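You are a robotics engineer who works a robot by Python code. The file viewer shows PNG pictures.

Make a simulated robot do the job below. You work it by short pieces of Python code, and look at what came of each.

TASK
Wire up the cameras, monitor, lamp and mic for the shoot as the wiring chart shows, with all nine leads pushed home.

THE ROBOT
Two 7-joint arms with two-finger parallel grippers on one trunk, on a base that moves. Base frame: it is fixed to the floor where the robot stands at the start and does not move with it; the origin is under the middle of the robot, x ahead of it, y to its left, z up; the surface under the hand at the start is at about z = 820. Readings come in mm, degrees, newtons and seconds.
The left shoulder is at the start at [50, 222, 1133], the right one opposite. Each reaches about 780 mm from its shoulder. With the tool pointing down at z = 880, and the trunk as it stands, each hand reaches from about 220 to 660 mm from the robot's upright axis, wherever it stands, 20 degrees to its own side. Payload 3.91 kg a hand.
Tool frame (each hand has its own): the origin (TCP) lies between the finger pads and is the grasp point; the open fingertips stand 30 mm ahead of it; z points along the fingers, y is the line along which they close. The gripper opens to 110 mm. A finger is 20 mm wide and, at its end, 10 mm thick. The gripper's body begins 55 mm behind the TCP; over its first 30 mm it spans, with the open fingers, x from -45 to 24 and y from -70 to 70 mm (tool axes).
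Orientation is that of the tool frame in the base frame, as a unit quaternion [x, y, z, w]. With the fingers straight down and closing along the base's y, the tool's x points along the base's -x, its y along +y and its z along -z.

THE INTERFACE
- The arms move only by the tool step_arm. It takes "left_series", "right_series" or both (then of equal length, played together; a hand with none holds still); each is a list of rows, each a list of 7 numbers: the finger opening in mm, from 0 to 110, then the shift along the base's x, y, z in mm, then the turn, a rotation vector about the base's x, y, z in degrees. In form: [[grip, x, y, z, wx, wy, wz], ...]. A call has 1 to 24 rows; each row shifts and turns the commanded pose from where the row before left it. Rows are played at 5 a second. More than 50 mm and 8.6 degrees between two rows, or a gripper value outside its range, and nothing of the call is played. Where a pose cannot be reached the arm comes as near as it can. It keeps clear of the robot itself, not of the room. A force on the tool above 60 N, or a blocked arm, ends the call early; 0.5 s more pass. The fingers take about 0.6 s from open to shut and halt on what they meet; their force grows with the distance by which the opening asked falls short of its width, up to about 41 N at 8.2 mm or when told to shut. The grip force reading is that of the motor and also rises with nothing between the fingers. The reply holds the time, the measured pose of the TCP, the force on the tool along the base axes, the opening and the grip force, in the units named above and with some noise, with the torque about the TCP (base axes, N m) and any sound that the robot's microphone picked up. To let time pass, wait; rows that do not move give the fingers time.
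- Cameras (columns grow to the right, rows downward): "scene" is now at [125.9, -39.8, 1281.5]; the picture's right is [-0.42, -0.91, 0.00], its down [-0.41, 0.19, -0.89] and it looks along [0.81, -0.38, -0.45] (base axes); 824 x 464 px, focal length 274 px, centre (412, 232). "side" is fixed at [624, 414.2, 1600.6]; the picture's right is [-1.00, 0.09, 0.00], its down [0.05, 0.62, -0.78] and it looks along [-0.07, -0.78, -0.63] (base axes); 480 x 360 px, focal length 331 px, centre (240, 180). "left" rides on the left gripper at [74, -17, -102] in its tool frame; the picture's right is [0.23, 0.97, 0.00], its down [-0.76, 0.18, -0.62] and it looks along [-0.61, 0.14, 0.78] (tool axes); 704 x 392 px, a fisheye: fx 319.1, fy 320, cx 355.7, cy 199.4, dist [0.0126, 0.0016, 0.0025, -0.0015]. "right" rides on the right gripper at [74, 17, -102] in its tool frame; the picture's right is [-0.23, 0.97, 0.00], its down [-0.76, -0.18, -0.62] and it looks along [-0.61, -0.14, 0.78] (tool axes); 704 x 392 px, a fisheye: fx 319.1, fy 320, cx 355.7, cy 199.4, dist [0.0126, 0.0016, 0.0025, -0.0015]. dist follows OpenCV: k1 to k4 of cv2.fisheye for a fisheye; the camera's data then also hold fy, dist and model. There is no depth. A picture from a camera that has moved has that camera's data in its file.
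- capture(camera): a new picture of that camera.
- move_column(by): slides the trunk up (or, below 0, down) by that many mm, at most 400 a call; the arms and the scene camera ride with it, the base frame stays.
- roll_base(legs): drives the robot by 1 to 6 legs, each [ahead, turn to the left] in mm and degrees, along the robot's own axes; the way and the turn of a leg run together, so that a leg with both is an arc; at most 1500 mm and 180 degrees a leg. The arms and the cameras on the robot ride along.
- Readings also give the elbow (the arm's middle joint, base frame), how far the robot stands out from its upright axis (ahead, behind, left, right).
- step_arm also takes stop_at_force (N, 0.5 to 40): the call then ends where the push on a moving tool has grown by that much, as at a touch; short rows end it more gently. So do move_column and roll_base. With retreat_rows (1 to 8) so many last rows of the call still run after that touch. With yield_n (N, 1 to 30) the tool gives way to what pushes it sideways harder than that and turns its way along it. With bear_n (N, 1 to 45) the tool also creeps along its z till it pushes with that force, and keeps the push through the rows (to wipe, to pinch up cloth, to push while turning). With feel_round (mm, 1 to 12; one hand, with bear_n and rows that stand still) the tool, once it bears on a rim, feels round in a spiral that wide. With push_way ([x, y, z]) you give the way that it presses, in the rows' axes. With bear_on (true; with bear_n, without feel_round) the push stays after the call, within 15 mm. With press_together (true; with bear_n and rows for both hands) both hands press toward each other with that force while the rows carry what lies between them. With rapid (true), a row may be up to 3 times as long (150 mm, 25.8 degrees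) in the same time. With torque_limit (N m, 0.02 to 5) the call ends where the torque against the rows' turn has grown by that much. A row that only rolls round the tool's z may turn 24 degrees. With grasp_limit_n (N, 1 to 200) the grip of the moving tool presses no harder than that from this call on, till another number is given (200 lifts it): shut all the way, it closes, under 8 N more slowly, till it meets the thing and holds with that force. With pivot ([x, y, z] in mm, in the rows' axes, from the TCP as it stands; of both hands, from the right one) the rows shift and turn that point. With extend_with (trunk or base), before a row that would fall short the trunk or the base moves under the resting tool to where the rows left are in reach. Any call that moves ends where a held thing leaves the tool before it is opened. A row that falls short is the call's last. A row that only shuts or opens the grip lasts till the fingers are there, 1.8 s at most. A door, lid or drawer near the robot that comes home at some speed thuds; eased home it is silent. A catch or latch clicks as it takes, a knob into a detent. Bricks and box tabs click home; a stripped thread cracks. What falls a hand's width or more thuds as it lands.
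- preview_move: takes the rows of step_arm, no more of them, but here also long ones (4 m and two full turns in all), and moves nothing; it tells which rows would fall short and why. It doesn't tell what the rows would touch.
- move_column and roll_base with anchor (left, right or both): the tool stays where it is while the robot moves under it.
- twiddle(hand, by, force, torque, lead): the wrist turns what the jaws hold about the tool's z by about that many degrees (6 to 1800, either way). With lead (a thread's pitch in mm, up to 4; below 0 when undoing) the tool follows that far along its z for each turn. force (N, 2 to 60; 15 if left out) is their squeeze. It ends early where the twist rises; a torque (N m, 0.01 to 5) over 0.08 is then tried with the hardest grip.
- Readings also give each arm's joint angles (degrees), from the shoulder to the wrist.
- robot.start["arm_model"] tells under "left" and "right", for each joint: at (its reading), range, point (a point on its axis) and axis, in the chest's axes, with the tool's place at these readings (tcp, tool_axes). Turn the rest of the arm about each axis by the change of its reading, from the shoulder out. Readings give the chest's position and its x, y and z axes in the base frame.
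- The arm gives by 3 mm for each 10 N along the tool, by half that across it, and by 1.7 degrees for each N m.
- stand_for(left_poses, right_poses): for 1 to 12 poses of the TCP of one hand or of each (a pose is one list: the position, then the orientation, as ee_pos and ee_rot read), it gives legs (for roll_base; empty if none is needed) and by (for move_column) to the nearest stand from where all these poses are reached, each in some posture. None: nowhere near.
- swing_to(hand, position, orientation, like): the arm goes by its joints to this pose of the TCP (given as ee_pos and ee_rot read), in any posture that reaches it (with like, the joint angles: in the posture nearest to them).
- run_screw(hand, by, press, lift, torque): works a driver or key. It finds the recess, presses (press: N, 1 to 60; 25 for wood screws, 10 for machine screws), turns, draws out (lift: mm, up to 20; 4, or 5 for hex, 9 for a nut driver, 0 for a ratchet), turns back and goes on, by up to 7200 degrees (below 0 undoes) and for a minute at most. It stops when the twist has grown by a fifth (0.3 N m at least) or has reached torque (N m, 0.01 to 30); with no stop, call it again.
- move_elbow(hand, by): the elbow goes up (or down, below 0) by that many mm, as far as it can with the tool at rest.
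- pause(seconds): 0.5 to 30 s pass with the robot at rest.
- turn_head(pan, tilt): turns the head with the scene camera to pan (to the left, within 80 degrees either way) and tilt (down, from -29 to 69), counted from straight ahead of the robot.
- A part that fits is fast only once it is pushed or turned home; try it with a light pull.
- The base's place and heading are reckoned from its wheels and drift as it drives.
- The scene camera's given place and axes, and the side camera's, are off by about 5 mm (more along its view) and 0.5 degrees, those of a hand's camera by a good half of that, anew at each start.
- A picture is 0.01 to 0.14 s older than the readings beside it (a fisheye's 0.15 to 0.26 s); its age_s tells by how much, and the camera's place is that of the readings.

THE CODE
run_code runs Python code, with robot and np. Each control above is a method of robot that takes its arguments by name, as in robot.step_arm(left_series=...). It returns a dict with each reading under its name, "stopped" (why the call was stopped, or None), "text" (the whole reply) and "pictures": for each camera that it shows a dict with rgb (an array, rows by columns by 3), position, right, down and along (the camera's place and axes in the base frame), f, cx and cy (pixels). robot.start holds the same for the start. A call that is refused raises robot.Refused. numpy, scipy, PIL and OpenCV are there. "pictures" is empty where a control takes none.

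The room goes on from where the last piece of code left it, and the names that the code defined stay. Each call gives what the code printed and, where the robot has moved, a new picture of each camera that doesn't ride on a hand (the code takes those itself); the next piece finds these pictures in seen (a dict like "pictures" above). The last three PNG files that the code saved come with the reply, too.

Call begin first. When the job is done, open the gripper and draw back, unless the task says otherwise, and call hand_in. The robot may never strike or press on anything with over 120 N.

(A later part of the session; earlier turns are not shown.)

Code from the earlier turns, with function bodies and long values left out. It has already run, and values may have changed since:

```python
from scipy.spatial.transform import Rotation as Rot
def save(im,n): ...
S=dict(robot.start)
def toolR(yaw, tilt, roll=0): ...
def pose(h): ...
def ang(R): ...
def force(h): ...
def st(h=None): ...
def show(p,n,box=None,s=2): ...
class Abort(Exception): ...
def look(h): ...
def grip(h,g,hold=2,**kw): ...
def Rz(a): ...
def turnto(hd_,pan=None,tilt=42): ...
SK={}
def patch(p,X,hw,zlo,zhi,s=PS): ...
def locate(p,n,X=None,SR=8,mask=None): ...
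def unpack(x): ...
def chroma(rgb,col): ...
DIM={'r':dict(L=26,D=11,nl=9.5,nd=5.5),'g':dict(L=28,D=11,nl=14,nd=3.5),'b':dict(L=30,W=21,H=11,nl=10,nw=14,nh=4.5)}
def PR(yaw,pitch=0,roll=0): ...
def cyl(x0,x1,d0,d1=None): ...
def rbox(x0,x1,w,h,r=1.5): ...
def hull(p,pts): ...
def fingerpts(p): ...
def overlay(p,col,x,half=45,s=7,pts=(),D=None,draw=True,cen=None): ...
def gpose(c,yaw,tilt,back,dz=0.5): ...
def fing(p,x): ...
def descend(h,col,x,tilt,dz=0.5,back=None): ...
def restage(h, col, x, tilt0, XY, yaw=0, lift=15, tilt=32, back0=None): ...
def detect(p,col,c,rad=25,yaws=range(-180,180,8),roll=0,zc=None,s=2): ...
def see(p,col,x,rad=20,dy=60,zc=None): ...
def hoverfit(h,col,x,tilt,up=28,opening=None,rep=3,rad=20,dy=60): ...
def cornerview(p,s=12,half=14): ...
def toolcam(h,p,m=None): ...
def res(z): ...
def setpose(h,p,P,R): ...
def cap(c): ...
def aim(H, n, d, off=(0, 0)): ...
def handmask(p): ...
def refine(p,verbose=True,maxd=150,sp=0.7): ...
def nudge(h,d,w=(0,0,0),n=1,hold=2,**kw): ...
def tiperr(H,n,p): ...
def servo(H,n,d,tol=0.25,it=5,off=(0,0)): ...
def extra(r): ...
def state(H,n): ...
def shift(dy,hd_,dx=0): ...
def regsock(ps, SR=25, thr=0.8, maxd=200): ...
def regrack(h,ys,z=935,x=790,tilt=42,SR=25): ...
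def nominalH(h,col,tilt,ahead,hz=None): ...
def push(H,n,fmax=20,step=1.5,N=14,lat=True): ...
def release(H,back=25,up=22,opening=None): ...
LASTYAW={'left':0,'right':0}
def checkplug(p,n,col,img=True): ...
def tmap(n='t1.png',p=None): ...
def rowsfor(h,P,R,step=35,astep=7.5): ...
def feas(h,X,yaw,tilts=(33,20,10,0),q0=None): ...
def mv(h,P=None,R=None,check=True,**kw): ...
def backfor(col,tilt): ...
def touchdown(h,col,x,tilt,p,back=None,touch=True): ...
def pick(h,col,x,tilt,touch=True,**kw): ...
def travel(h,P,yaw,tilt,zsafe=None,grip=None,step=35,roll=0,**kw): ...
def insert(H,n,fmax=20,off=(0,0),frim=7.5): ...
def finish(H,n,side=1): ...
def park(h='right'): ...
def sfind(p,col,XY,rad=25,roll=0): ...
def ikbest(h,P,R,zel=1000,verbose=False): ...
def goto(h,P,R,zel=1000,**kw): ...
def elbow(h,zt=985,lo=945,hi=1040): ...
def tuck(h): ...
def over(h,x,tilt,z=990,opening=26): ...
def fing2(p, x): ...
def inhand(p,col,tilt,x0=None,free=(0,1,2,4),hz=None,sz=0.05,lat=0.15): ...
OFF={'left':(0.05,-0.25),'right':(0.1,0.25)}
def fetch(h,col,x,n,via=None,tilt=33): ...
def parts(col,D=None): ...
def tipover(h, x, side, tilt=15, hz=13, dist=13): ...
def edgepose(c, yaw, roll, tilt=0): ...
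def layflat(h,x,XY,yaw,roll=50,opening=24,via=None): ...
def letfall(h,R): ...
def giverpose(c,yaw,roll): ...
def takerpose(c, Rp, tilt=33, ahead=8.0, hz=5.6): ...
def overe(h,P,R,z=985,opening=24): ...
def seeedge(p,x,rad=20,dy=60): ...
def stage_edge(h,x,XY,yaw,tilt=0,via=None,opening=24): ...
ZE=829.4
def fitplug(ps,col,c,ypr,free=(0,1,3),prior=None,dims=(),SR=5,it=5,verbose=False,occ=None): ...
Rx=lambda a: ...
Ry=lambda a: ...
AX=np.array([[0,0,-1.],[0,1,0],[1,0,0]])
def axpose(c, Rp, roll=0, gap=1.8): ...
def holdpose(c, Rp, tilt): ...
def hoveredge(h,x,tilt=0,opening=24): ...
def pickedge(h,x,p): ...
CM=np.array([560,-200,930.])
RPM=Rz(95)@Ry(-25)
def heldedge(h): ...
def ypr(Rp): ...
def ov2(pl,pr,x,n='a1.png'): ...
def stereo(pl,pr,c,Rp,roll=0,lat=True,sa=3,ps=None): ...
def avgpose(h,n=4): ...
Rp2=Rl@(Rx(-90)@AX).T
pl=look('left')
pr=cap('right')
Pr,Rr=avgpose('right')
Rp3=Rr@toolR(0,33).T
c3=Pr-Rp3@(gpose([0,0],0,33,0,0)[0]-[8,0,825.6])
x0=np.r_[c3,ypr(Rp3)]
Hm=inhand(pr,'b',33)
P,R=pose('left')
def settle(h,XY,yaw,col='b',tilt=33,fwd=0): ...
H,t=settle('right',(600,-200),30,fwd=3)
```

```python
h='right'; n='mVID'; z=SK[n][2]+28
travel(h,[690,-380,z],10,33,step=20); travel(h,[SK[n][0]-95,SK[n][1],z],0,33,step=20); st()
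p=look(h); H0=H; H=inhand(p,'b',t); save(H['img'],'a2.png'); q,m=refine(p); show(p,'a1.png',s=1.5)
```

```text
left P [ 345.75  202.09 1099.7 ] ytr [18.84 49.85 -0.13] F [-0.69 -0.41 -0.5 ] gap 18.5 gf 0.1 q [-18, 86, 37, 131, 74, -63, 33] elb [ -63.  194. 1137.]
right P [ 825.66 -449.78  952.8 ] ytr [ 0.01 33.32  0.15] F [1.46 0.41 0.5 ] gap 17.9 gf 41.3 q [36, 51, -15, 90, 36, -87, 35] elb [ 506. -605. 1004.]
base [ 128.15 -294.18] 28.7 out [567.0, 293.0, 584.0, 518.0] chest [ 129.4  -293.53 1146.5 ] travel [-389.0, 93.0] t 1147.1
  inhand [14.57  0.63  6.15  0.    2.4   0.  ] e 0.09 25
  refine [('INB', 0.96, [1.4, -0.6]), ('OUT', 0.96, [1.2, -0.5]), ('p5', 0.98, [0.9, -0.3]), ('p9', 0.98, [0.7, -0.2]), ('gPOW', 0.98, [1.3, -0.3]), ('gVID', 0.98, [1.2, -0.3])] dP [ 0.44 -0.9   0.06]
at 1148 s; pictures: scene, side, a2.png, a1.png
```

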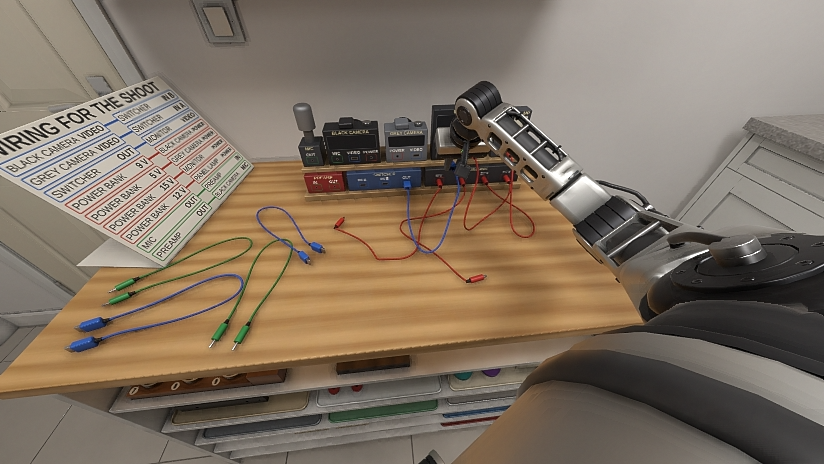

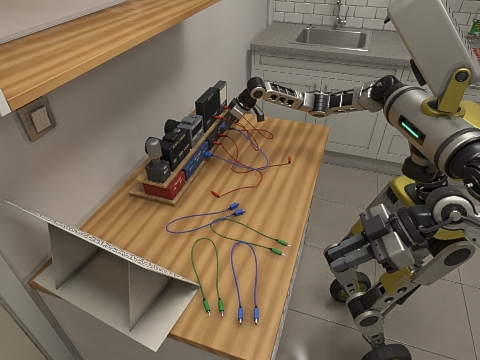

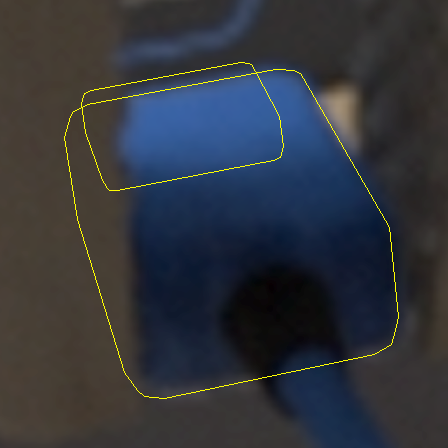

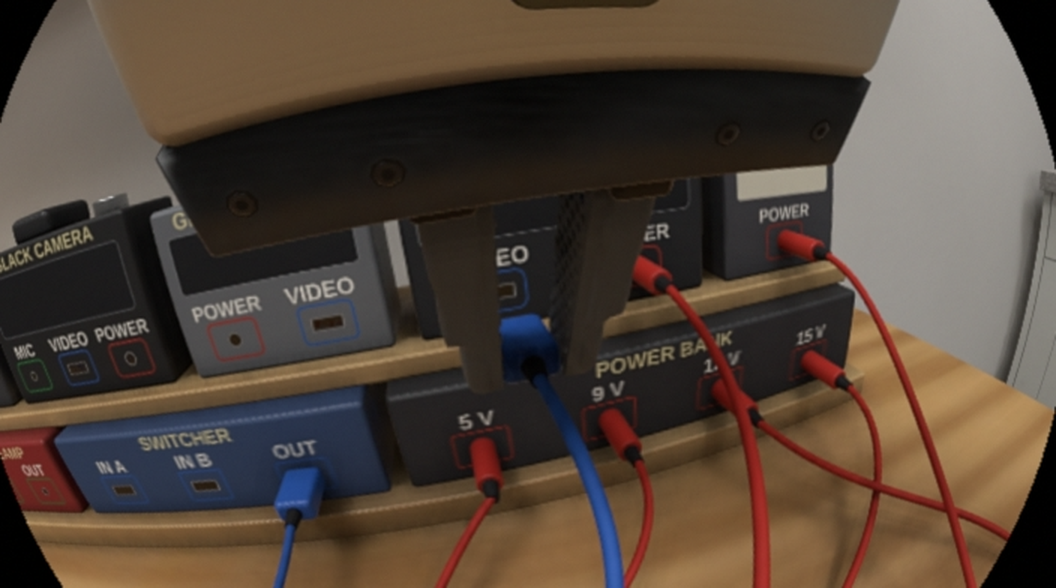

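```python
def makeH(h,col,x,tilt):
    x=np.array(x,float); P,R=gpose([0,0],0,tilt,0,0); Rp=PR(*x[3:]); tip=x[:3]+Rp[:,0]*(DIM[col]['L']/2+DIM[col]['nl'])
    return dict(x=x,tip=R.T@(tip-P),Rp=R.T@Rp,c=R.T@(x[:3]-P),col=col,tilt=tilt,h=h)
H=makeH('right','b',[15,0,826.0,0,1.6,0],t)
ok,p=insert(H,'mVID',off=(0.15,0.0)); print(ok); show(p,'a1.png',s=1.5)
```

```text
refine [('OUT', 0.97, [1.8, -1.0]), ('p5', 0.98, [1.3, -0.9]), ('p9', 0.97, [0.9, -0.8]), ('gPOW', 0.99, [1.8, -0.6]), ('gVID', 0.98, [1.6, -0.7])] dP [ 0.7  -1.24  0.26]
  err [-8.   -1.19 -0.53] rot [-0.25 -0.07  0.05] F [ 0.37  0.16 -0.7 ]
  err [ 0.18 -0.5  -0.37] rot [-0.24 -0.09  0.04] F [-0.03  0.32  0.1 ]
  err [ 0.26 -0.55  0.65] rot [-0.22 -0.08  0.01] F [ 0.77  0.23 -0.4 ]
  err [-0.64  0.6  -0.51] rot [-0.25 -0.08  0.03] F [ 0.17 -0.14  0.2 ]
  tip [-2.06  0.47 -0.6 ] F [ 0.17 -0.14  0.2 ] M [ 0.02 -0.02  0.02] gap 17.9
  tip [-0.28  0.23  0.33] F [-1.19 -0.52  1.  ] M [-0.    0.01  0.01] gap 17.9
  tip [0.48 0.12 0.29] F [-1.52 -0.01  1.6 ] M [-0.01 -0.03 -0.02] gap 17.9
  tip [ 1.26 -0.07  0.4 ] F [-3.11 -0.37  0.7 ] M [0.02 0.08 0.05] gap 17.9
  tip [ 1.86 -0.17  0.35] F [-4.95 -0.4  -0.7 ] M [-0.02  0.11 -0.02] gap 17.9
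  tip [ 2.83 -0.33  0.39] F [-8.15 -0.81  1.5 ] M [-0.02  0.11 -0.04] gap 17.9
  tip [ 3.6  -0.34  0.33] F [-9.48  0.25  1.5 ] M [-0.02  0.18 -0.03] gap 17.9
  tip [ 4.25 -0.43  0.36] F [-12.64  -0.25   2.2 ] M [-0.    0.21  0.01] gap 17.9
  tip [ 6.92 -0.42  0.26] F [-9.55  0.65 -0.3 ] M [-0.    0.26 -0.01] gap 17.7
  >>  | heard: snap
  tip [ 8.32 -0.39  0.3 ] F [-11.07  -0.11   0.  ] M [-0.01  0.23 -0.01] gap 17.7
  tip [ 8.31 -0.37  0.29] F [-13.84  -0.77   0.9 ] M [-0.    0.26 -0.05] gap 17.7
  tip [ 8.46 -0.37  0.21] F [-16.25  -0.73   1.3 ] M [-0.05  0.33 -0.08] gap 17.7
  tip [ 8.54 -0.36  0.24] F [-20.47  -0.81   1.2 ] M [-0.01  0.45 -0.06] gap 17.7
  snap True depth 8.5 of 8.7
True
at 1167 s; pictures: scene, side, a1.png
```

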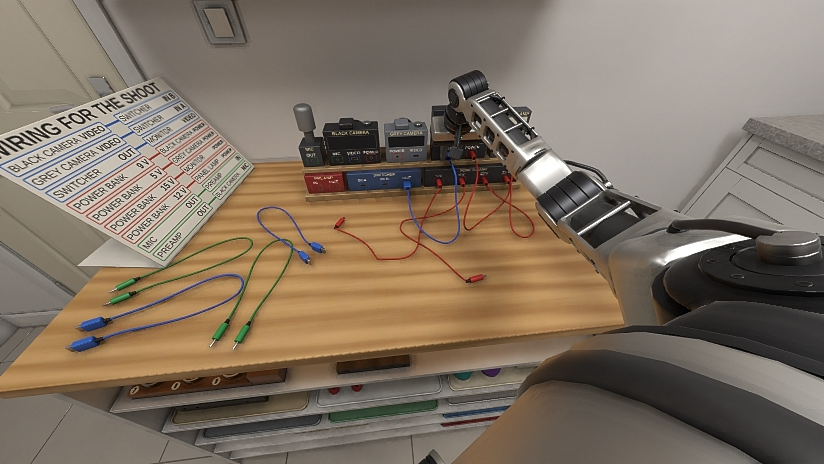

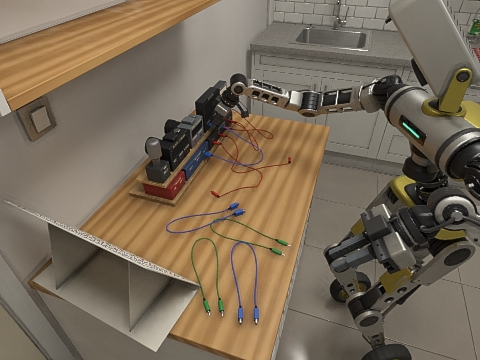

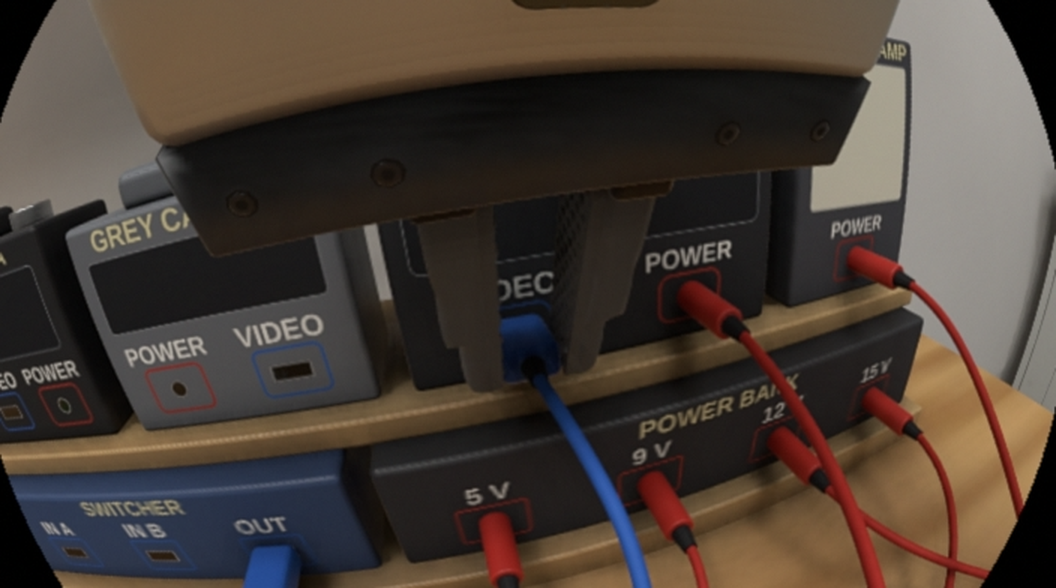

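```python
im=finish(H,'mVID'); save(im,'a.png')
mv('right',[780,-430,1010],toolR(-10,33),fix=False)
goto('right',[680,-620,1040],toolR(10,33)); p=tmap()
xr=sfind(p,'r',(778,-168)); x9=sfind(p,'r',(577,-455)); xa=sfind(p,'b',(700,-125),rad=15,roll=90); xb=sfind(p,'b',(672,-97),rad=15,roll=90)
```

```text
check mVID gap to panel -0.4 yaw,pitch [-0.88 -0.25] e 0.36 72 refs 3
  found [ 782.  -166.   825.6  -28.     0.     0. ] 37
  found [ 576.  -455.   825.6  -76.     0.     0. ] 47
  found [ 694.  -123.   830.5 -124.     0.    90. ] 42
  found [ 668.  -100.   830.5   44.     0.    90. ] 40
at 1179 s; pictures: scene, side, a.png, t1.png
```

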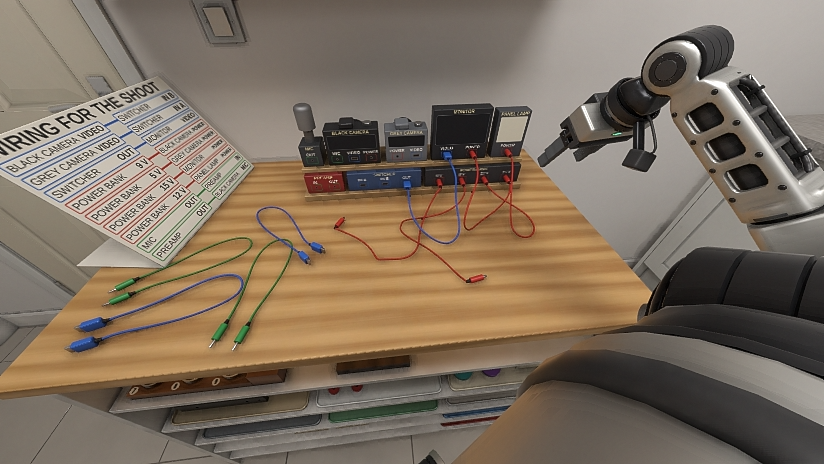

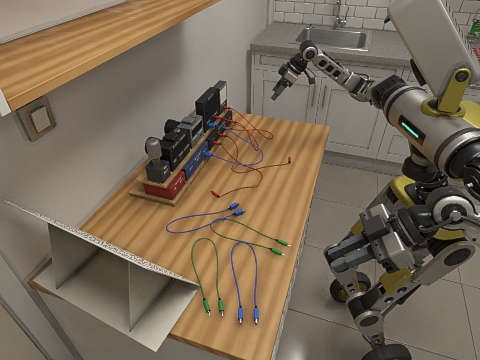

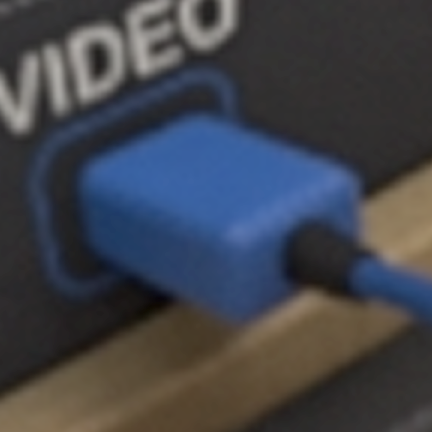

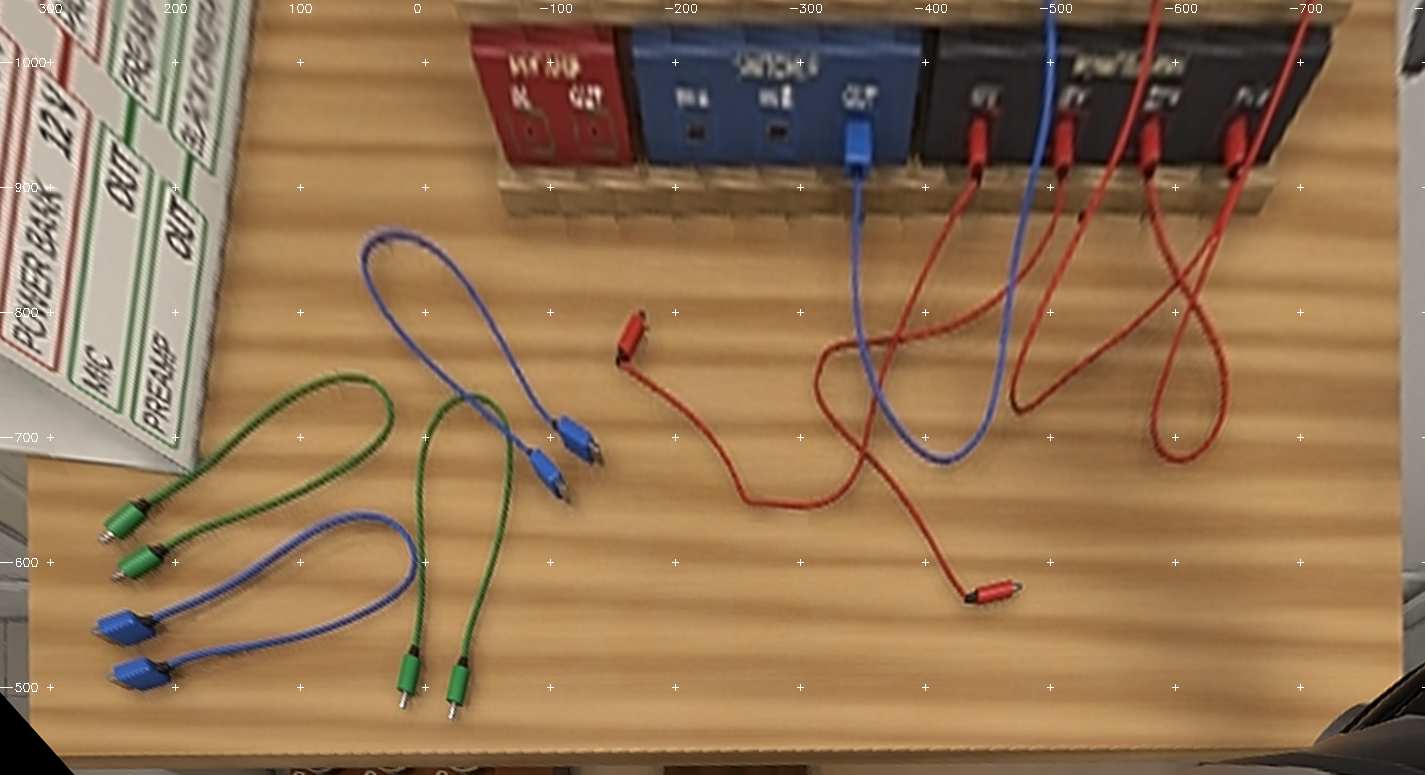

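```python
H=fetch('right','r',xr,'gPOW',via=[(760,-240,-10)])
```

```text
q [  62.  -10.   -9.   58.  -28. -105.   59.] elb [ 489. -289. 1024.]
  see [ 778.96 -162.99  825.6   -26.18    0.      0.  ] score 46 e 0.12 68
  see [ 778.53 -162.81  825.6   -26.3     0.      0.  ] score 47 e 0.1 66
  down z 0.19349261148686314 F [ 0.42 -0.47  2.1 ] dxy [-1.11 -0.54]
  gap 10.5 F [-0.63 -0.82  2.6 ]
  inhand [ 8.35 -0.09  5.66  0.    0.58  0.  ] e 0.04 13
right P [ 831.73 -320.27  950.6 ] ytr [ 0.14 33.31  0.23] F [ 0.17  0.62 -1.1 ] gap 10.5 gf 41.3 q [45, 12, 3, 81, -4, -95, 19] elb [ 502. -416.  957.]
  inhand [ 8.38 -0.01  5.71  0.    1.03  0.  ] e 0.05 14
at 1198 s; pictures: scene, side, a2.png
```

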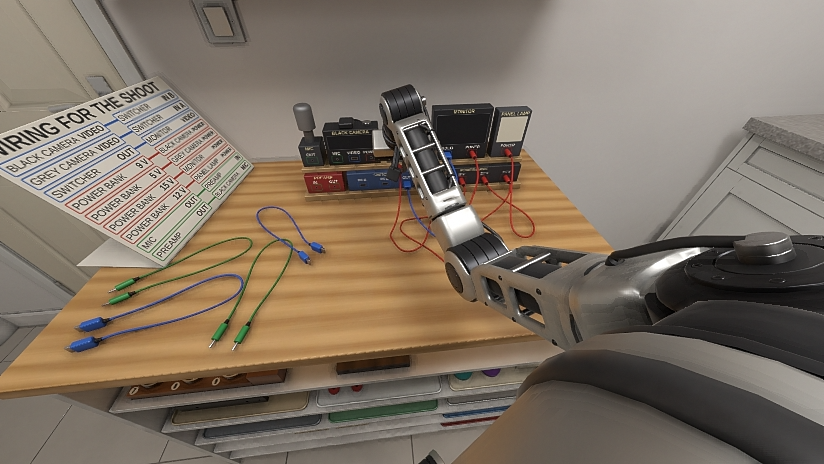

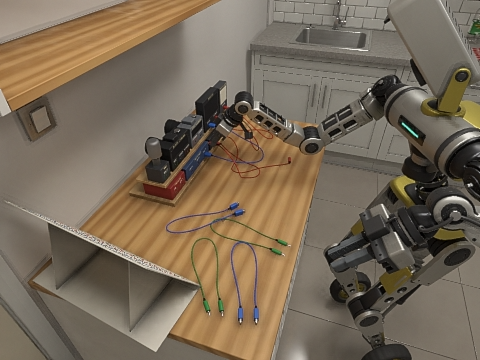

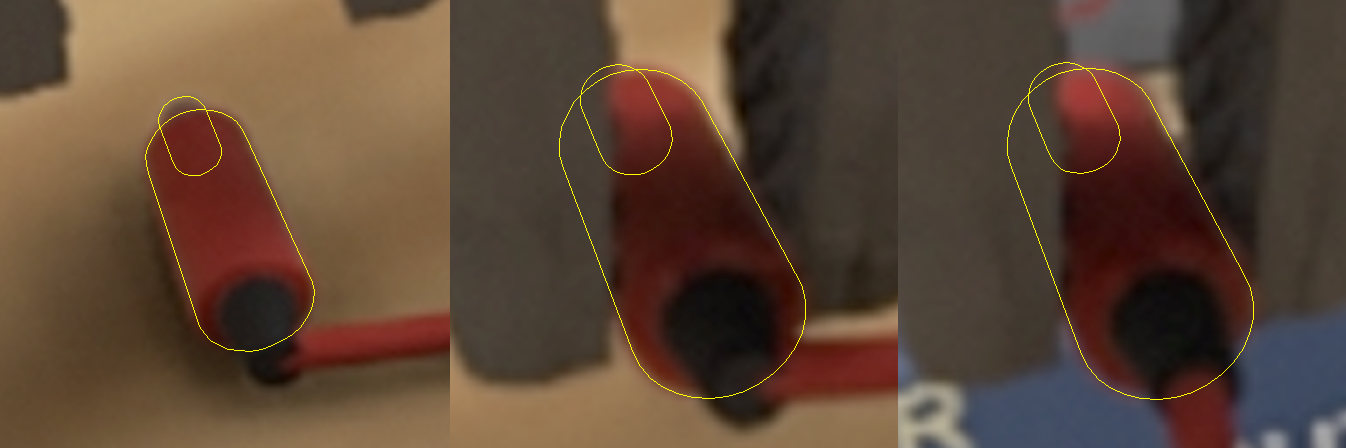

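```python
ok,p=insert(H,'gPOW',off=OFF['right']); print(ok); show(p,'a1.png',s=1.5)
if ok: im=finish(H,'gPOW'); save(im,'a.png')
```

```text
refine [('INA', 0.98, [1.0, -0.8]), ('INB', 0.98, [0.5, -0.8]), ('p5', 0.97, [-0.3, -0.6]), ('bMIC', 0.98, [1.4, -0.2]), ('bVID', 0.98, [1.1, -0.2]), ('bPOW', 0.97, [0.7, -0.2]), ('gVID', 0.98, [-0.1, -0.3])] dP [ 1.09 -0.33 -0.28]
  err [-9.33 -0.68  1.68] rot [ 0.28 -0.17  0.05] F [-0.25 -0.43 -1.1 ]
  err [ 0.29 -0.21  0.05] rot [ 0.3  -0.21  0.06] F [-0.22  0.01  1.5 ]
  tip [-1.    0.01  0.37] F [-0.93 -0.62  0.5 ] M [0.01 0.   0.02] gap 10.5
  tip [0.21 0.08 0.65] F [-0.54 -0.02  0.4 ] M [-0.01  0.03 -0.01] gap 10.5
  tip [1.76 0.06 0.62] F [-4.07  0.09  1.6 ] M [0.01 0.03 0.04] gap 10.5
  tip [2.41 0.06 0.57] F [-4.28 -0.44 -0.8 ] M [0.03 0.08 0.05] gap 10.5
  tip [3.5  0.04 0.56] F [-5.12 -0.26  0.5 ] M [0.02 0.11 0.02] gap 10.5
  tip [4.04 0.06 0.6 ] F [-7.74 -1.5   2.2 ] M [-0.02  0.1  -0.01] gap 10.5
  tip [4.74 0.07 0.6 ] F [-10.08  -0.88   0.9 ] M [-0.02  0.22 -0.04] gap 10.5
  tip [7.1  0.06 0.56] F [-7.44 -1.7   0.2 ] M [-0.04  0.2  -0.04] gap 10.5
  >>  | heard: snap
  tip [8.11 0.04 0.41] F [-8.8  -0.33  0.8 ] M [-0.    0.16 -0.02] gap 10.5
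  tip [9.01 0.02 0.48] F [-11.66  -0.26   0.6 ] M [ 0.    0.2  -0.03] gap 10.5
  tip [9.02 0.01 0.45] F [-12.96  -0.28  -0.2 ] M [ 0.    0.27 -0.02] gap 10.5
  tip [9.06 0.02 0.46] F [-18.44  -2.22   2.4 ] M [ 0.    0.32 -0.04] gap 10.5
  tip [9.06 0.04 0.39] F [-24.23  -1.68   2.1 ] M [-0.01  0.43 -0.05] gap 10.5
  snap True depth 9.1 of 9.5
True
  check gPOW gap to panel 0.5 yaw,pitch [1.44 2.98] e 0.65 59 refs 5
at 1222 s; pictures: scene, side, a1.png, a.png
```

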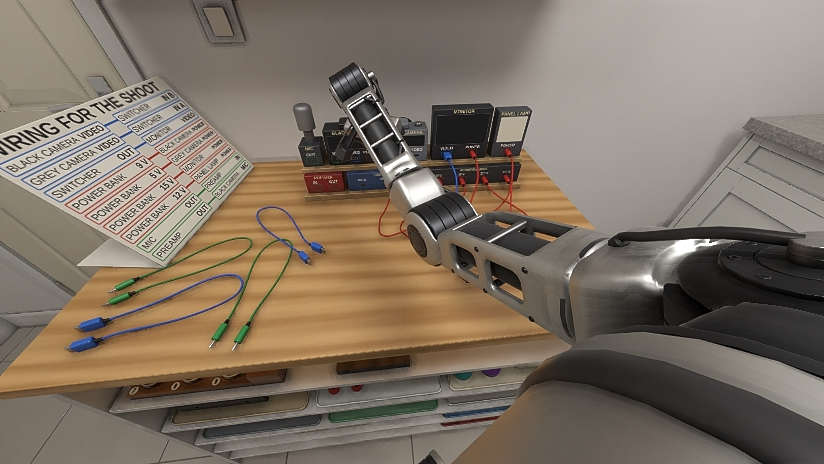

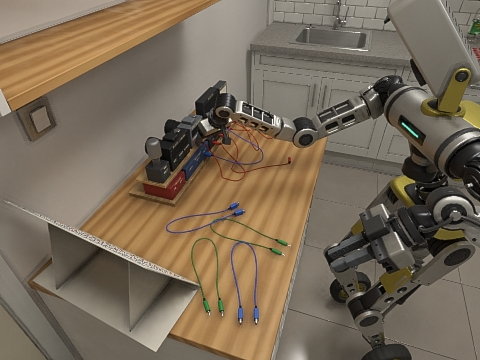

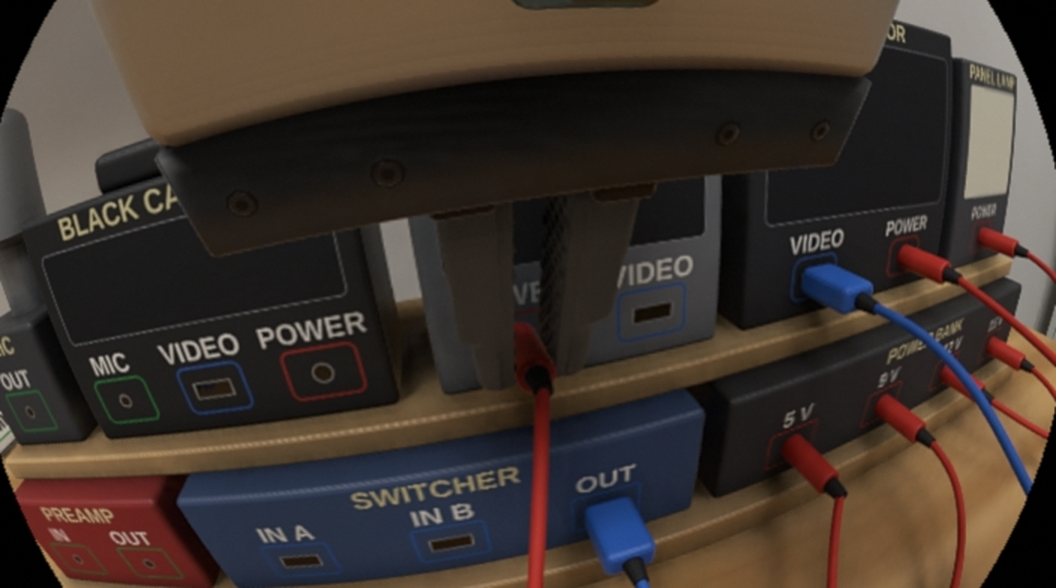

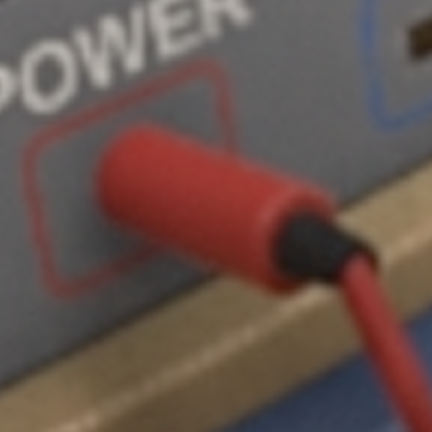

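```python
x=xa.copy(); x[2]=ZE; x[3]=50
mv('right',[790,-280,1000],toolR(-20,33),fix=False)
overe('right',*edgepose(x[:3],x[3],0,0),z=960)
x,e,n,p=hoveredge('right',x); show(p,'a2.png',s=1.5); st('right')
```

```text
q [  76.   13.  -59.   56.   63. -104.   14.] elb [ 556. -371. 1090.]
  see [ 694.08 -121.44  829.4    56.4     0.     90.  ] score 49 e 0.14 85
   roll-free [ 694.07 -121.42  829.4    56.39    0.     90.36] 0.11
right P [ 691.95 -124.64  887.7 ] ytr [50.05 -0.11  0.03] F [-0.08  0.18  0.3 ] gap 24.1 gf 0.0 q [69, 12, -61, 54, 59, -96, 13] elb [ 546. -372. 1059.]
at 1228 s; pictures: scene, side, a1.png, a2.png
```

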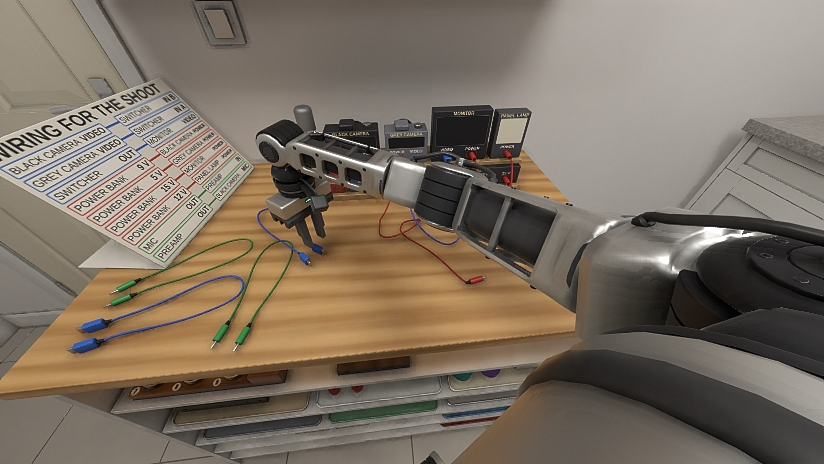

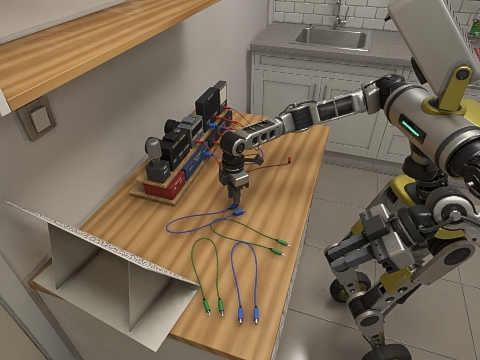

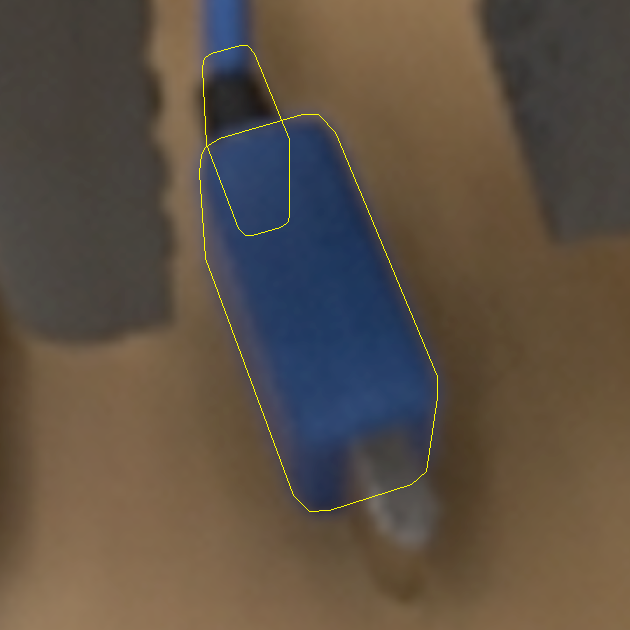

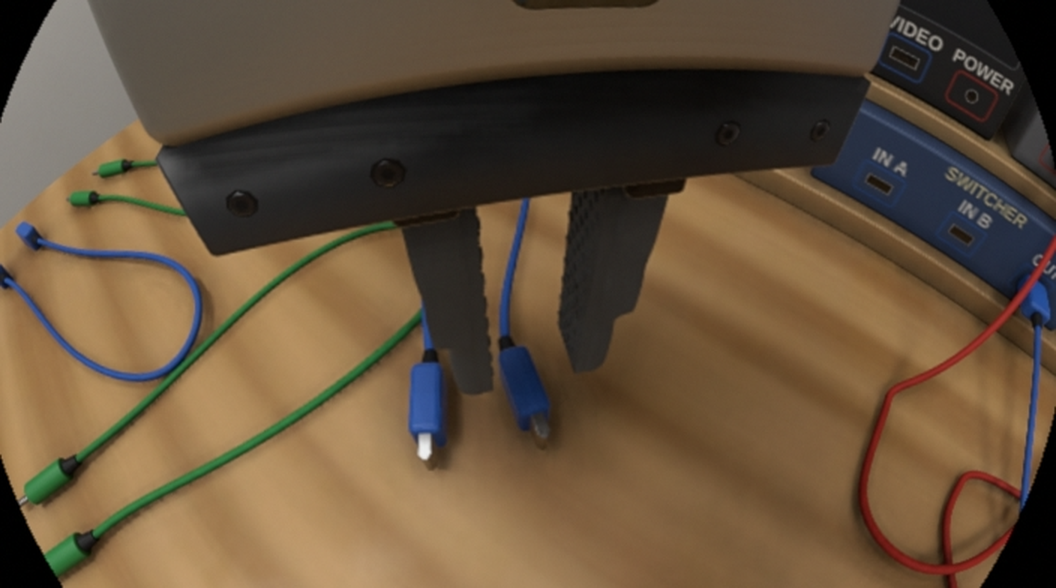

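```python
def putedge(h,XY,yaw,via=(),lift=30):
    for v in via: P,R=holdpose([v[0],v[1],ZE+lift],Rz(v[2]),0); travel(h,P,v[2],0,step=15)
    P,R=holdpose([*XY,ZE+lift],Rz(yaw),0); travel(h,P,yaw,0,step=15)
    P,R=holdpose([*XY,ZE+0.7],Rz(yaw),0); mv(h,P,R,step=6,hold=2,fix=False); grip(h,13,hold=1); grip(h,26,hold=1); nudge(h,[0,0,30],n=3,hold=1)
    p=look(h); save(overlay(p,'b',np.r_[XY,ZE,yaw,0,90],s=5),'a1.png'); return p
pickedge('right',x,p); LASTYAW['right']=56
p=putedge('right',(585,-235),150,via=[(610,-170,70),(575,-205,105)]); show(p,'a2.png',s=1.5)
```

```text
gap 10.3 F [ 0.44  0.74 -0.8 ]
at 1244 s; pictures: scene, side, a1.png, a2.png
```

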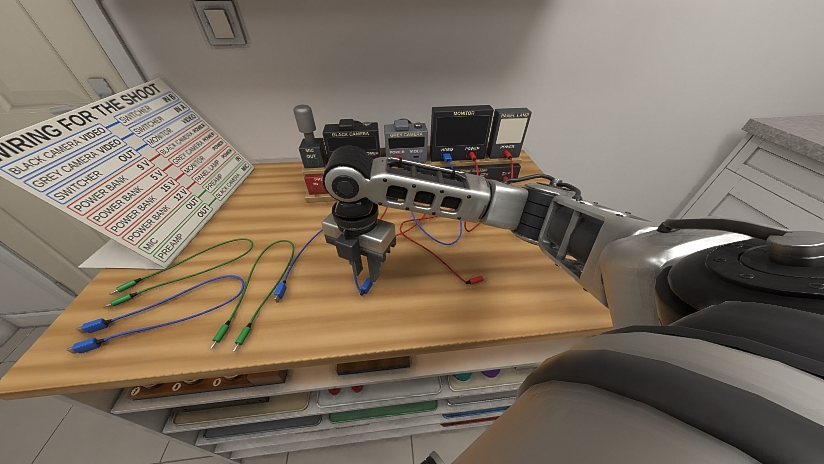

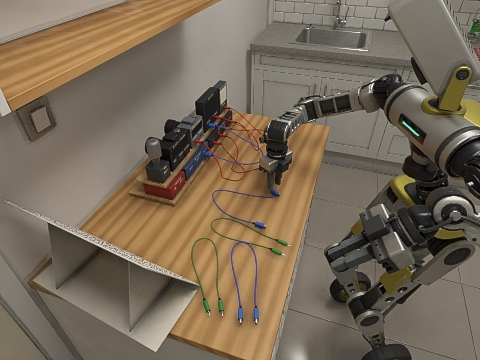

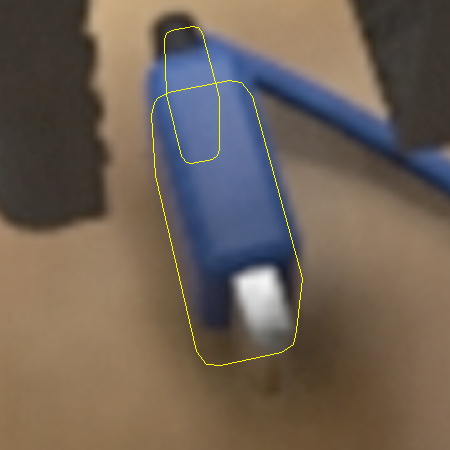

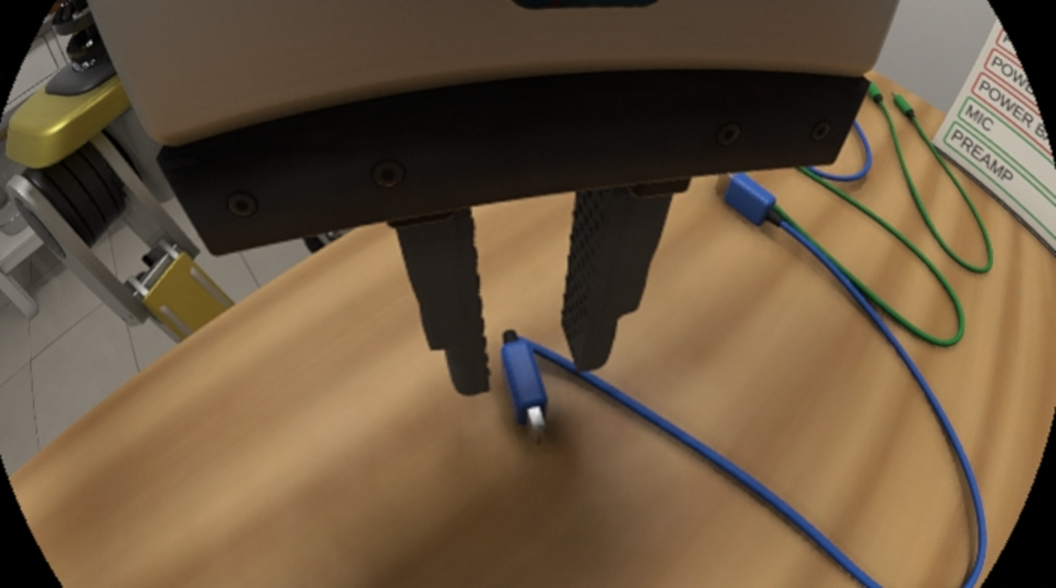

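```python
x=np.array([581,-233,ZE,-30,0,90.])
overe('right',*edgepose(x[:3],x[3],0,0),z=950)
x,e,n,p=hoveredge('right',x); assert e<0.4 and n>25
pickedge('right',x,p); LASTYAW['right']=x[3]
travel('right',[600,-300,930],-10,0,step=20)
travel('right',[560,-290,950],60,10,step=20)
P,R=holdpose(CM,RPM,0); travel('right',P,95,25,step=20); st('right')
pr=look('right'); show(pr,'a2.png',s=1.5)
```

```text
q [  58.   35.  -51.  107.   69. -115.  117.] elb [ 548. -498. 1026.]
  see [ 580.58 -232.78  829.4   -27.79    0.     90.  ] score 49 e 0.13 81
   roll-free [ 580.56 -232.82  829.4   -27.77    0.     89.22] 0.14
  gap 10.8 F [-0.24 -0.21 -0.3 ]
right P [ 560.31 -211.93  952.9 ] ytr [95.29 24.81 -0.  ] F [ 0.3   0.57 -0.2 ] gap 10.8 gf 37.7 q [44, 41, -38, 118, 71, -94, -10] elb [ 519. -546.  995.]
at 1270 s; pictures: scene, side, a1.png, a2.png
```

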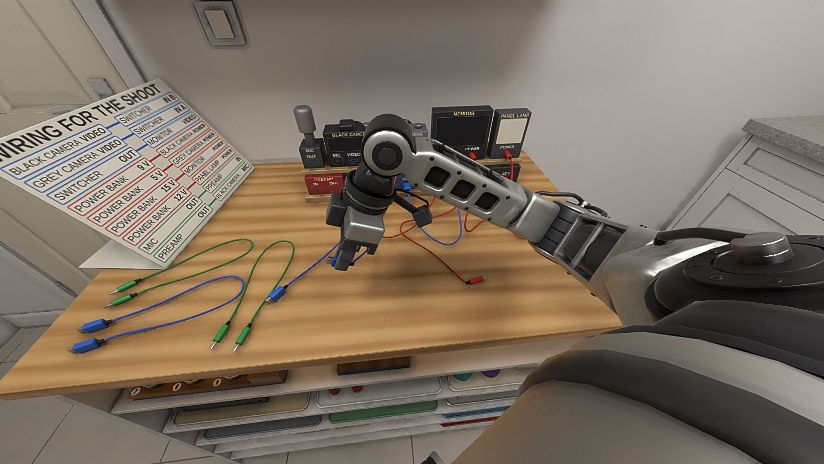

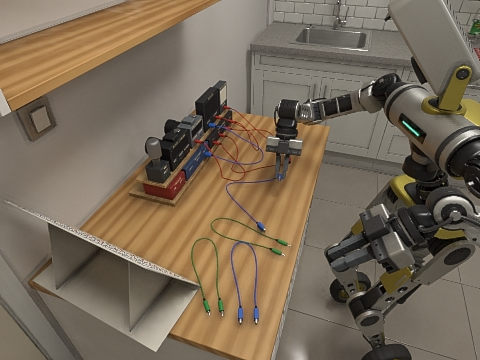

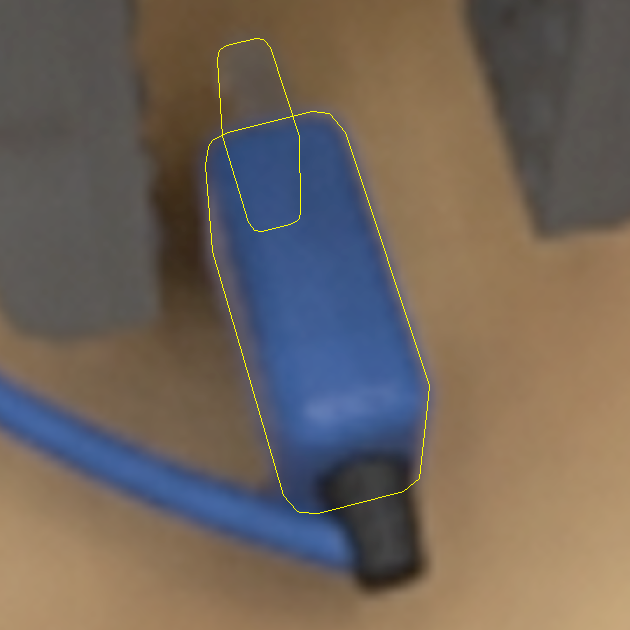

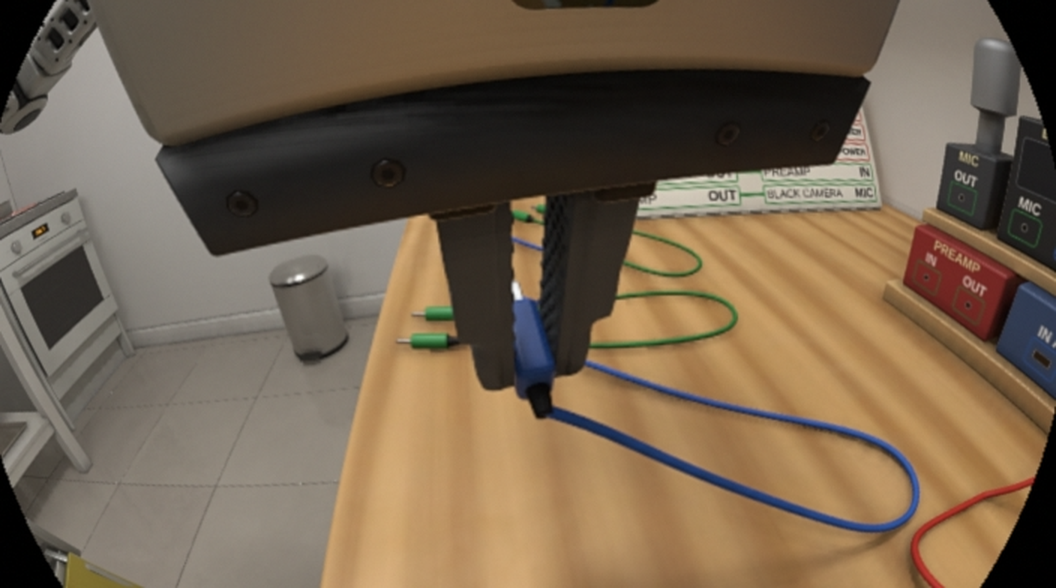

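```python
def hand1():
    Pr,Rr=avgpose('right',3); Rp=Rr@toolR(0,0).T; c=Pr+26*Rr[:,2]+1.0*Rp[:,0]
    P,R=axpose(c,Rp,0); goto('left',P-130*R[:,2],R); grip('left',16,hold=0); elbow('left')
    Pr,Rr=avgpose('right',3); Rp=Rr@toolR(0,0).T; c=Pr+26*Rr[:,2]+1.0*Rp[:,0]+Rp@[0.8,0,-0.7]
    P,R=axpose(c,Rp,0,gap=1.6); mv('left',P-25*R[:,2],R,step=20,fix=False,minc=-10)
    mv('left',P-8*R[:,2],R,step=10,fix=False,minc=-30); r=mv('left',P,R,step=3,hold=3,fix=False,minc=-30,stop_at_force=4)
    print(' approach',r['stopped'],force('left'),force('right'))
    if r['stopped']: raise Abort('touch')
    x0=np.r_[c,ypr(Rp@Rx(90))]; pl=look('left'); i1=overlay(pl,'b',x0,s=5,half=42,draw=False)
    grip('left',7,hold=1); grip('left',0,hold=3); print(' left gap',S['left_finger_gap'],force('left'),force('right'))
    pl=look('left'); save(np.hstack([i1,overlay(pl,'b',x0,s=5,half=42,draw=False)]),'a1.png')
    if not 2.6<S['left_finger_gap']<4.6: raise Abort('left gap')
    return c,Rp
def hand2(Rp,adj=(2.0,0.3,-2.0)):
    grip('right',14,hold=0); grip('right',36,hold=1)
    P,R=pose('left'); R2=Rot.from_rotvec(np.radians(-90)*R[:,2]*-1).as_matrix()@R
    mv('left',P,R2,fix=False,minc=-40,hold=1)
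    Pl,Rl=avgpose('left'); c2=Pl+Rl[:,2]*(13.5+1.6+30); Rp2=Rl@(Rx(-90)@AX).T
    P,R=takerpose(c2+Rp2@adj,Rp2); mv('right',P-4*Rp2[:,0],R,fix=False,minc=-40,step=10,hold=0); mv('right',P,R,fix=False,minc=-40,step=3,hold=2)
    pl=look('left'); pr=cap('right'); x0=np.r_[c2,ypr(Rp2)]; ov2(pl,pr,x0,'a2.png'); print(' F',force('left'),force('right'))
    return c2,Rp2
def hand3():
    grip('right',21,hold=0); grip('right',0,hold=2); print(' right gap',S['right_finger_gap'],force('right'),force('left'))
    if abs(S['right_finger_gap']-17.7)>1: raise Abort('right gap')
    grip('left',7,hold=1); grip('left',18,hold=1)
    P,R=pose('left'); mv('left',P-40*R[:,2],R,fix=False,minc=-40,step=10,hold=1)
    P,R=pose('left'); mv('left',P-110*R[:,2]+[0,0,40],R,fix=False,minc=0); tuck('left'); LASTYAW['right']=95
c,Rp=hand1(); c2,Rp2=hand2(Rp); st()
```

```text
approach None [0.29 0.34 0.8 ] [-0.5  -0.87 -0.5 ]
 left gap 3.2 [-0.45  0.02  0.3 ] [ 1.32  0.47 -0.1 ]
 F [-0.27  0.87 -0.2 ] [-0.35  0.06  0.1 ]
left P [ 556.66 -158.79  948.4 ] ytr [  4.74   0.28 -64.75] F [-0.27  0.87 -0.2 ] gap 3.2 gf 40.8 q [47, 4, -39, 72, 93, -86, 21] elb [263.  42. 960.]
right P [ 561.33 -221.08  940.9 ] ytr [94.67 58.1  -0.28] F [-0.35  0.06  0.1 ] gap 35.7 gf 0.2 q [14, 50, -19, 121, 84, -57, -34] elb [ 441. -628.  964.]
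base [ 128.15 -294.18] 28.7 out [564.0, 293.0, 299.0, 519.0] chest [ 129.13 -293.43 1151.8 ] travel [-394.0, 89.0] t 1288.2
at 1288 s; pictures: scene, side, a1.png, a2.png
```

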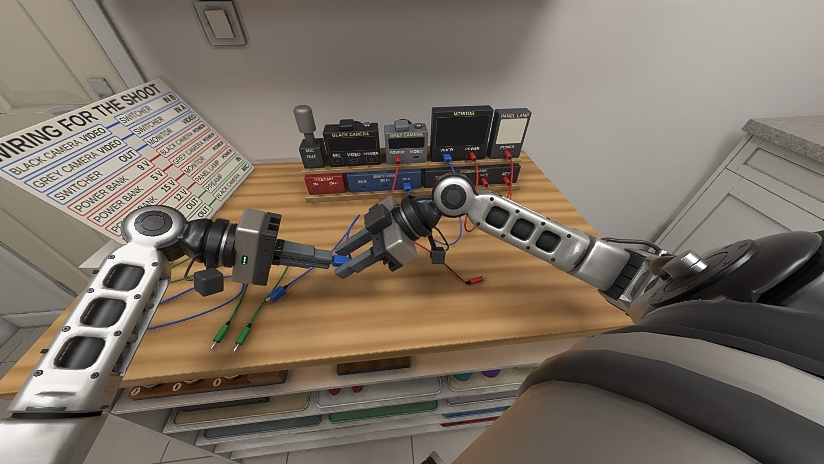

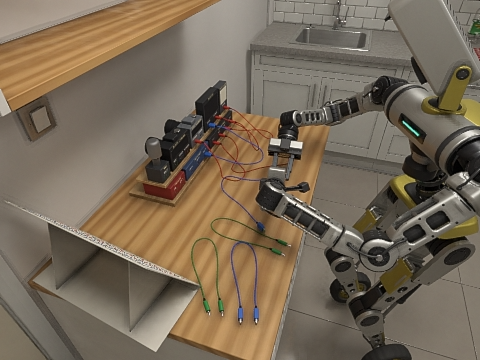

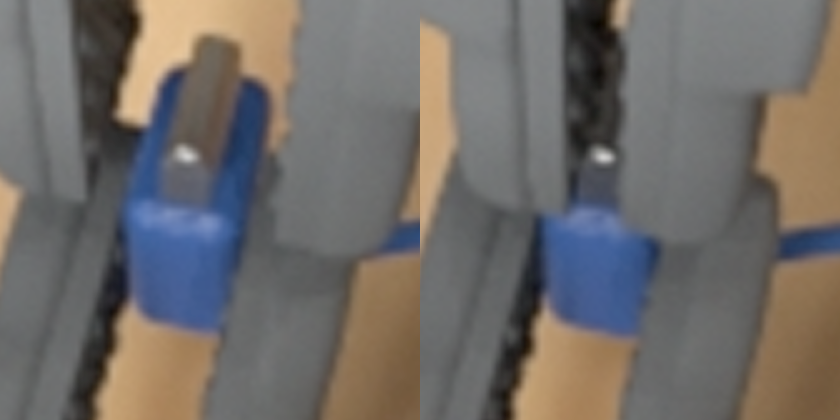

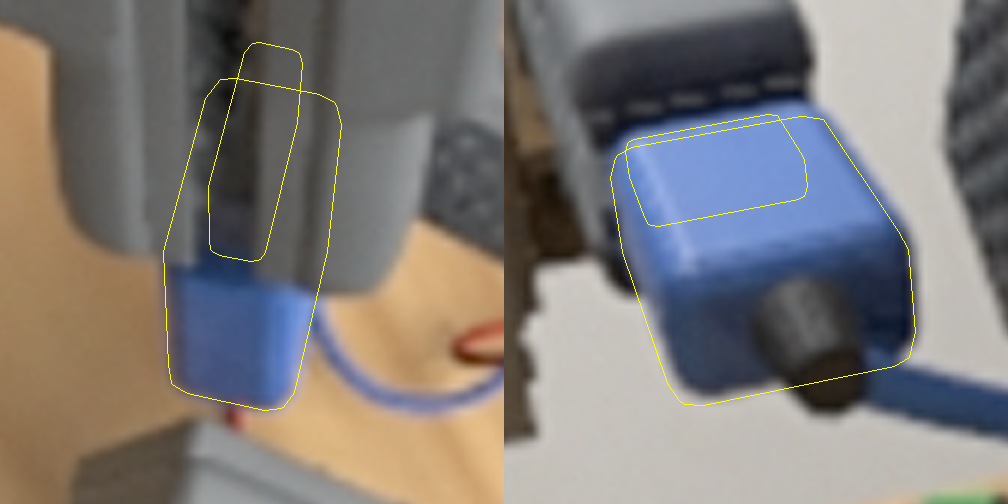

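```python
hand3()
travel('right',[590,-250,930],40,33,step=20)
H,t=settle('right',(625,-235),10); st('right')
```

```text
right gap 17.8 [1.61 0.05 0.3 ] [-1.55  0.31 -0.3 ]
  inhand [13.85 -1.29  6.64  0.    4.95  0.  ] e 0.08 33
  F [-0.65  0.48 -0.3 ]
  loose 19.0 [-0.21  1.   -1.2 ]
  down z -0.10650738851309138 F [-0.21 -0.53  1.5 ]
  gap 17.8 F [-0.77 -0.23  2.5 ]
  inhand [ 3.13 -0.34  5.62  0.   -3.18  0.  ] e 0.11 24
right P [ 609.02 -237.78  874.8 ] ytr [10.26 32.86 -0.06] F [-0.21 -0.53 -0.2 ] gap 17.8 gf 35.0 q [43, 40, -60, 119, 24, -97, 79] elb [ 516. -539.  983.]
at 1313 s; pictures: scene, side, a2.png
```

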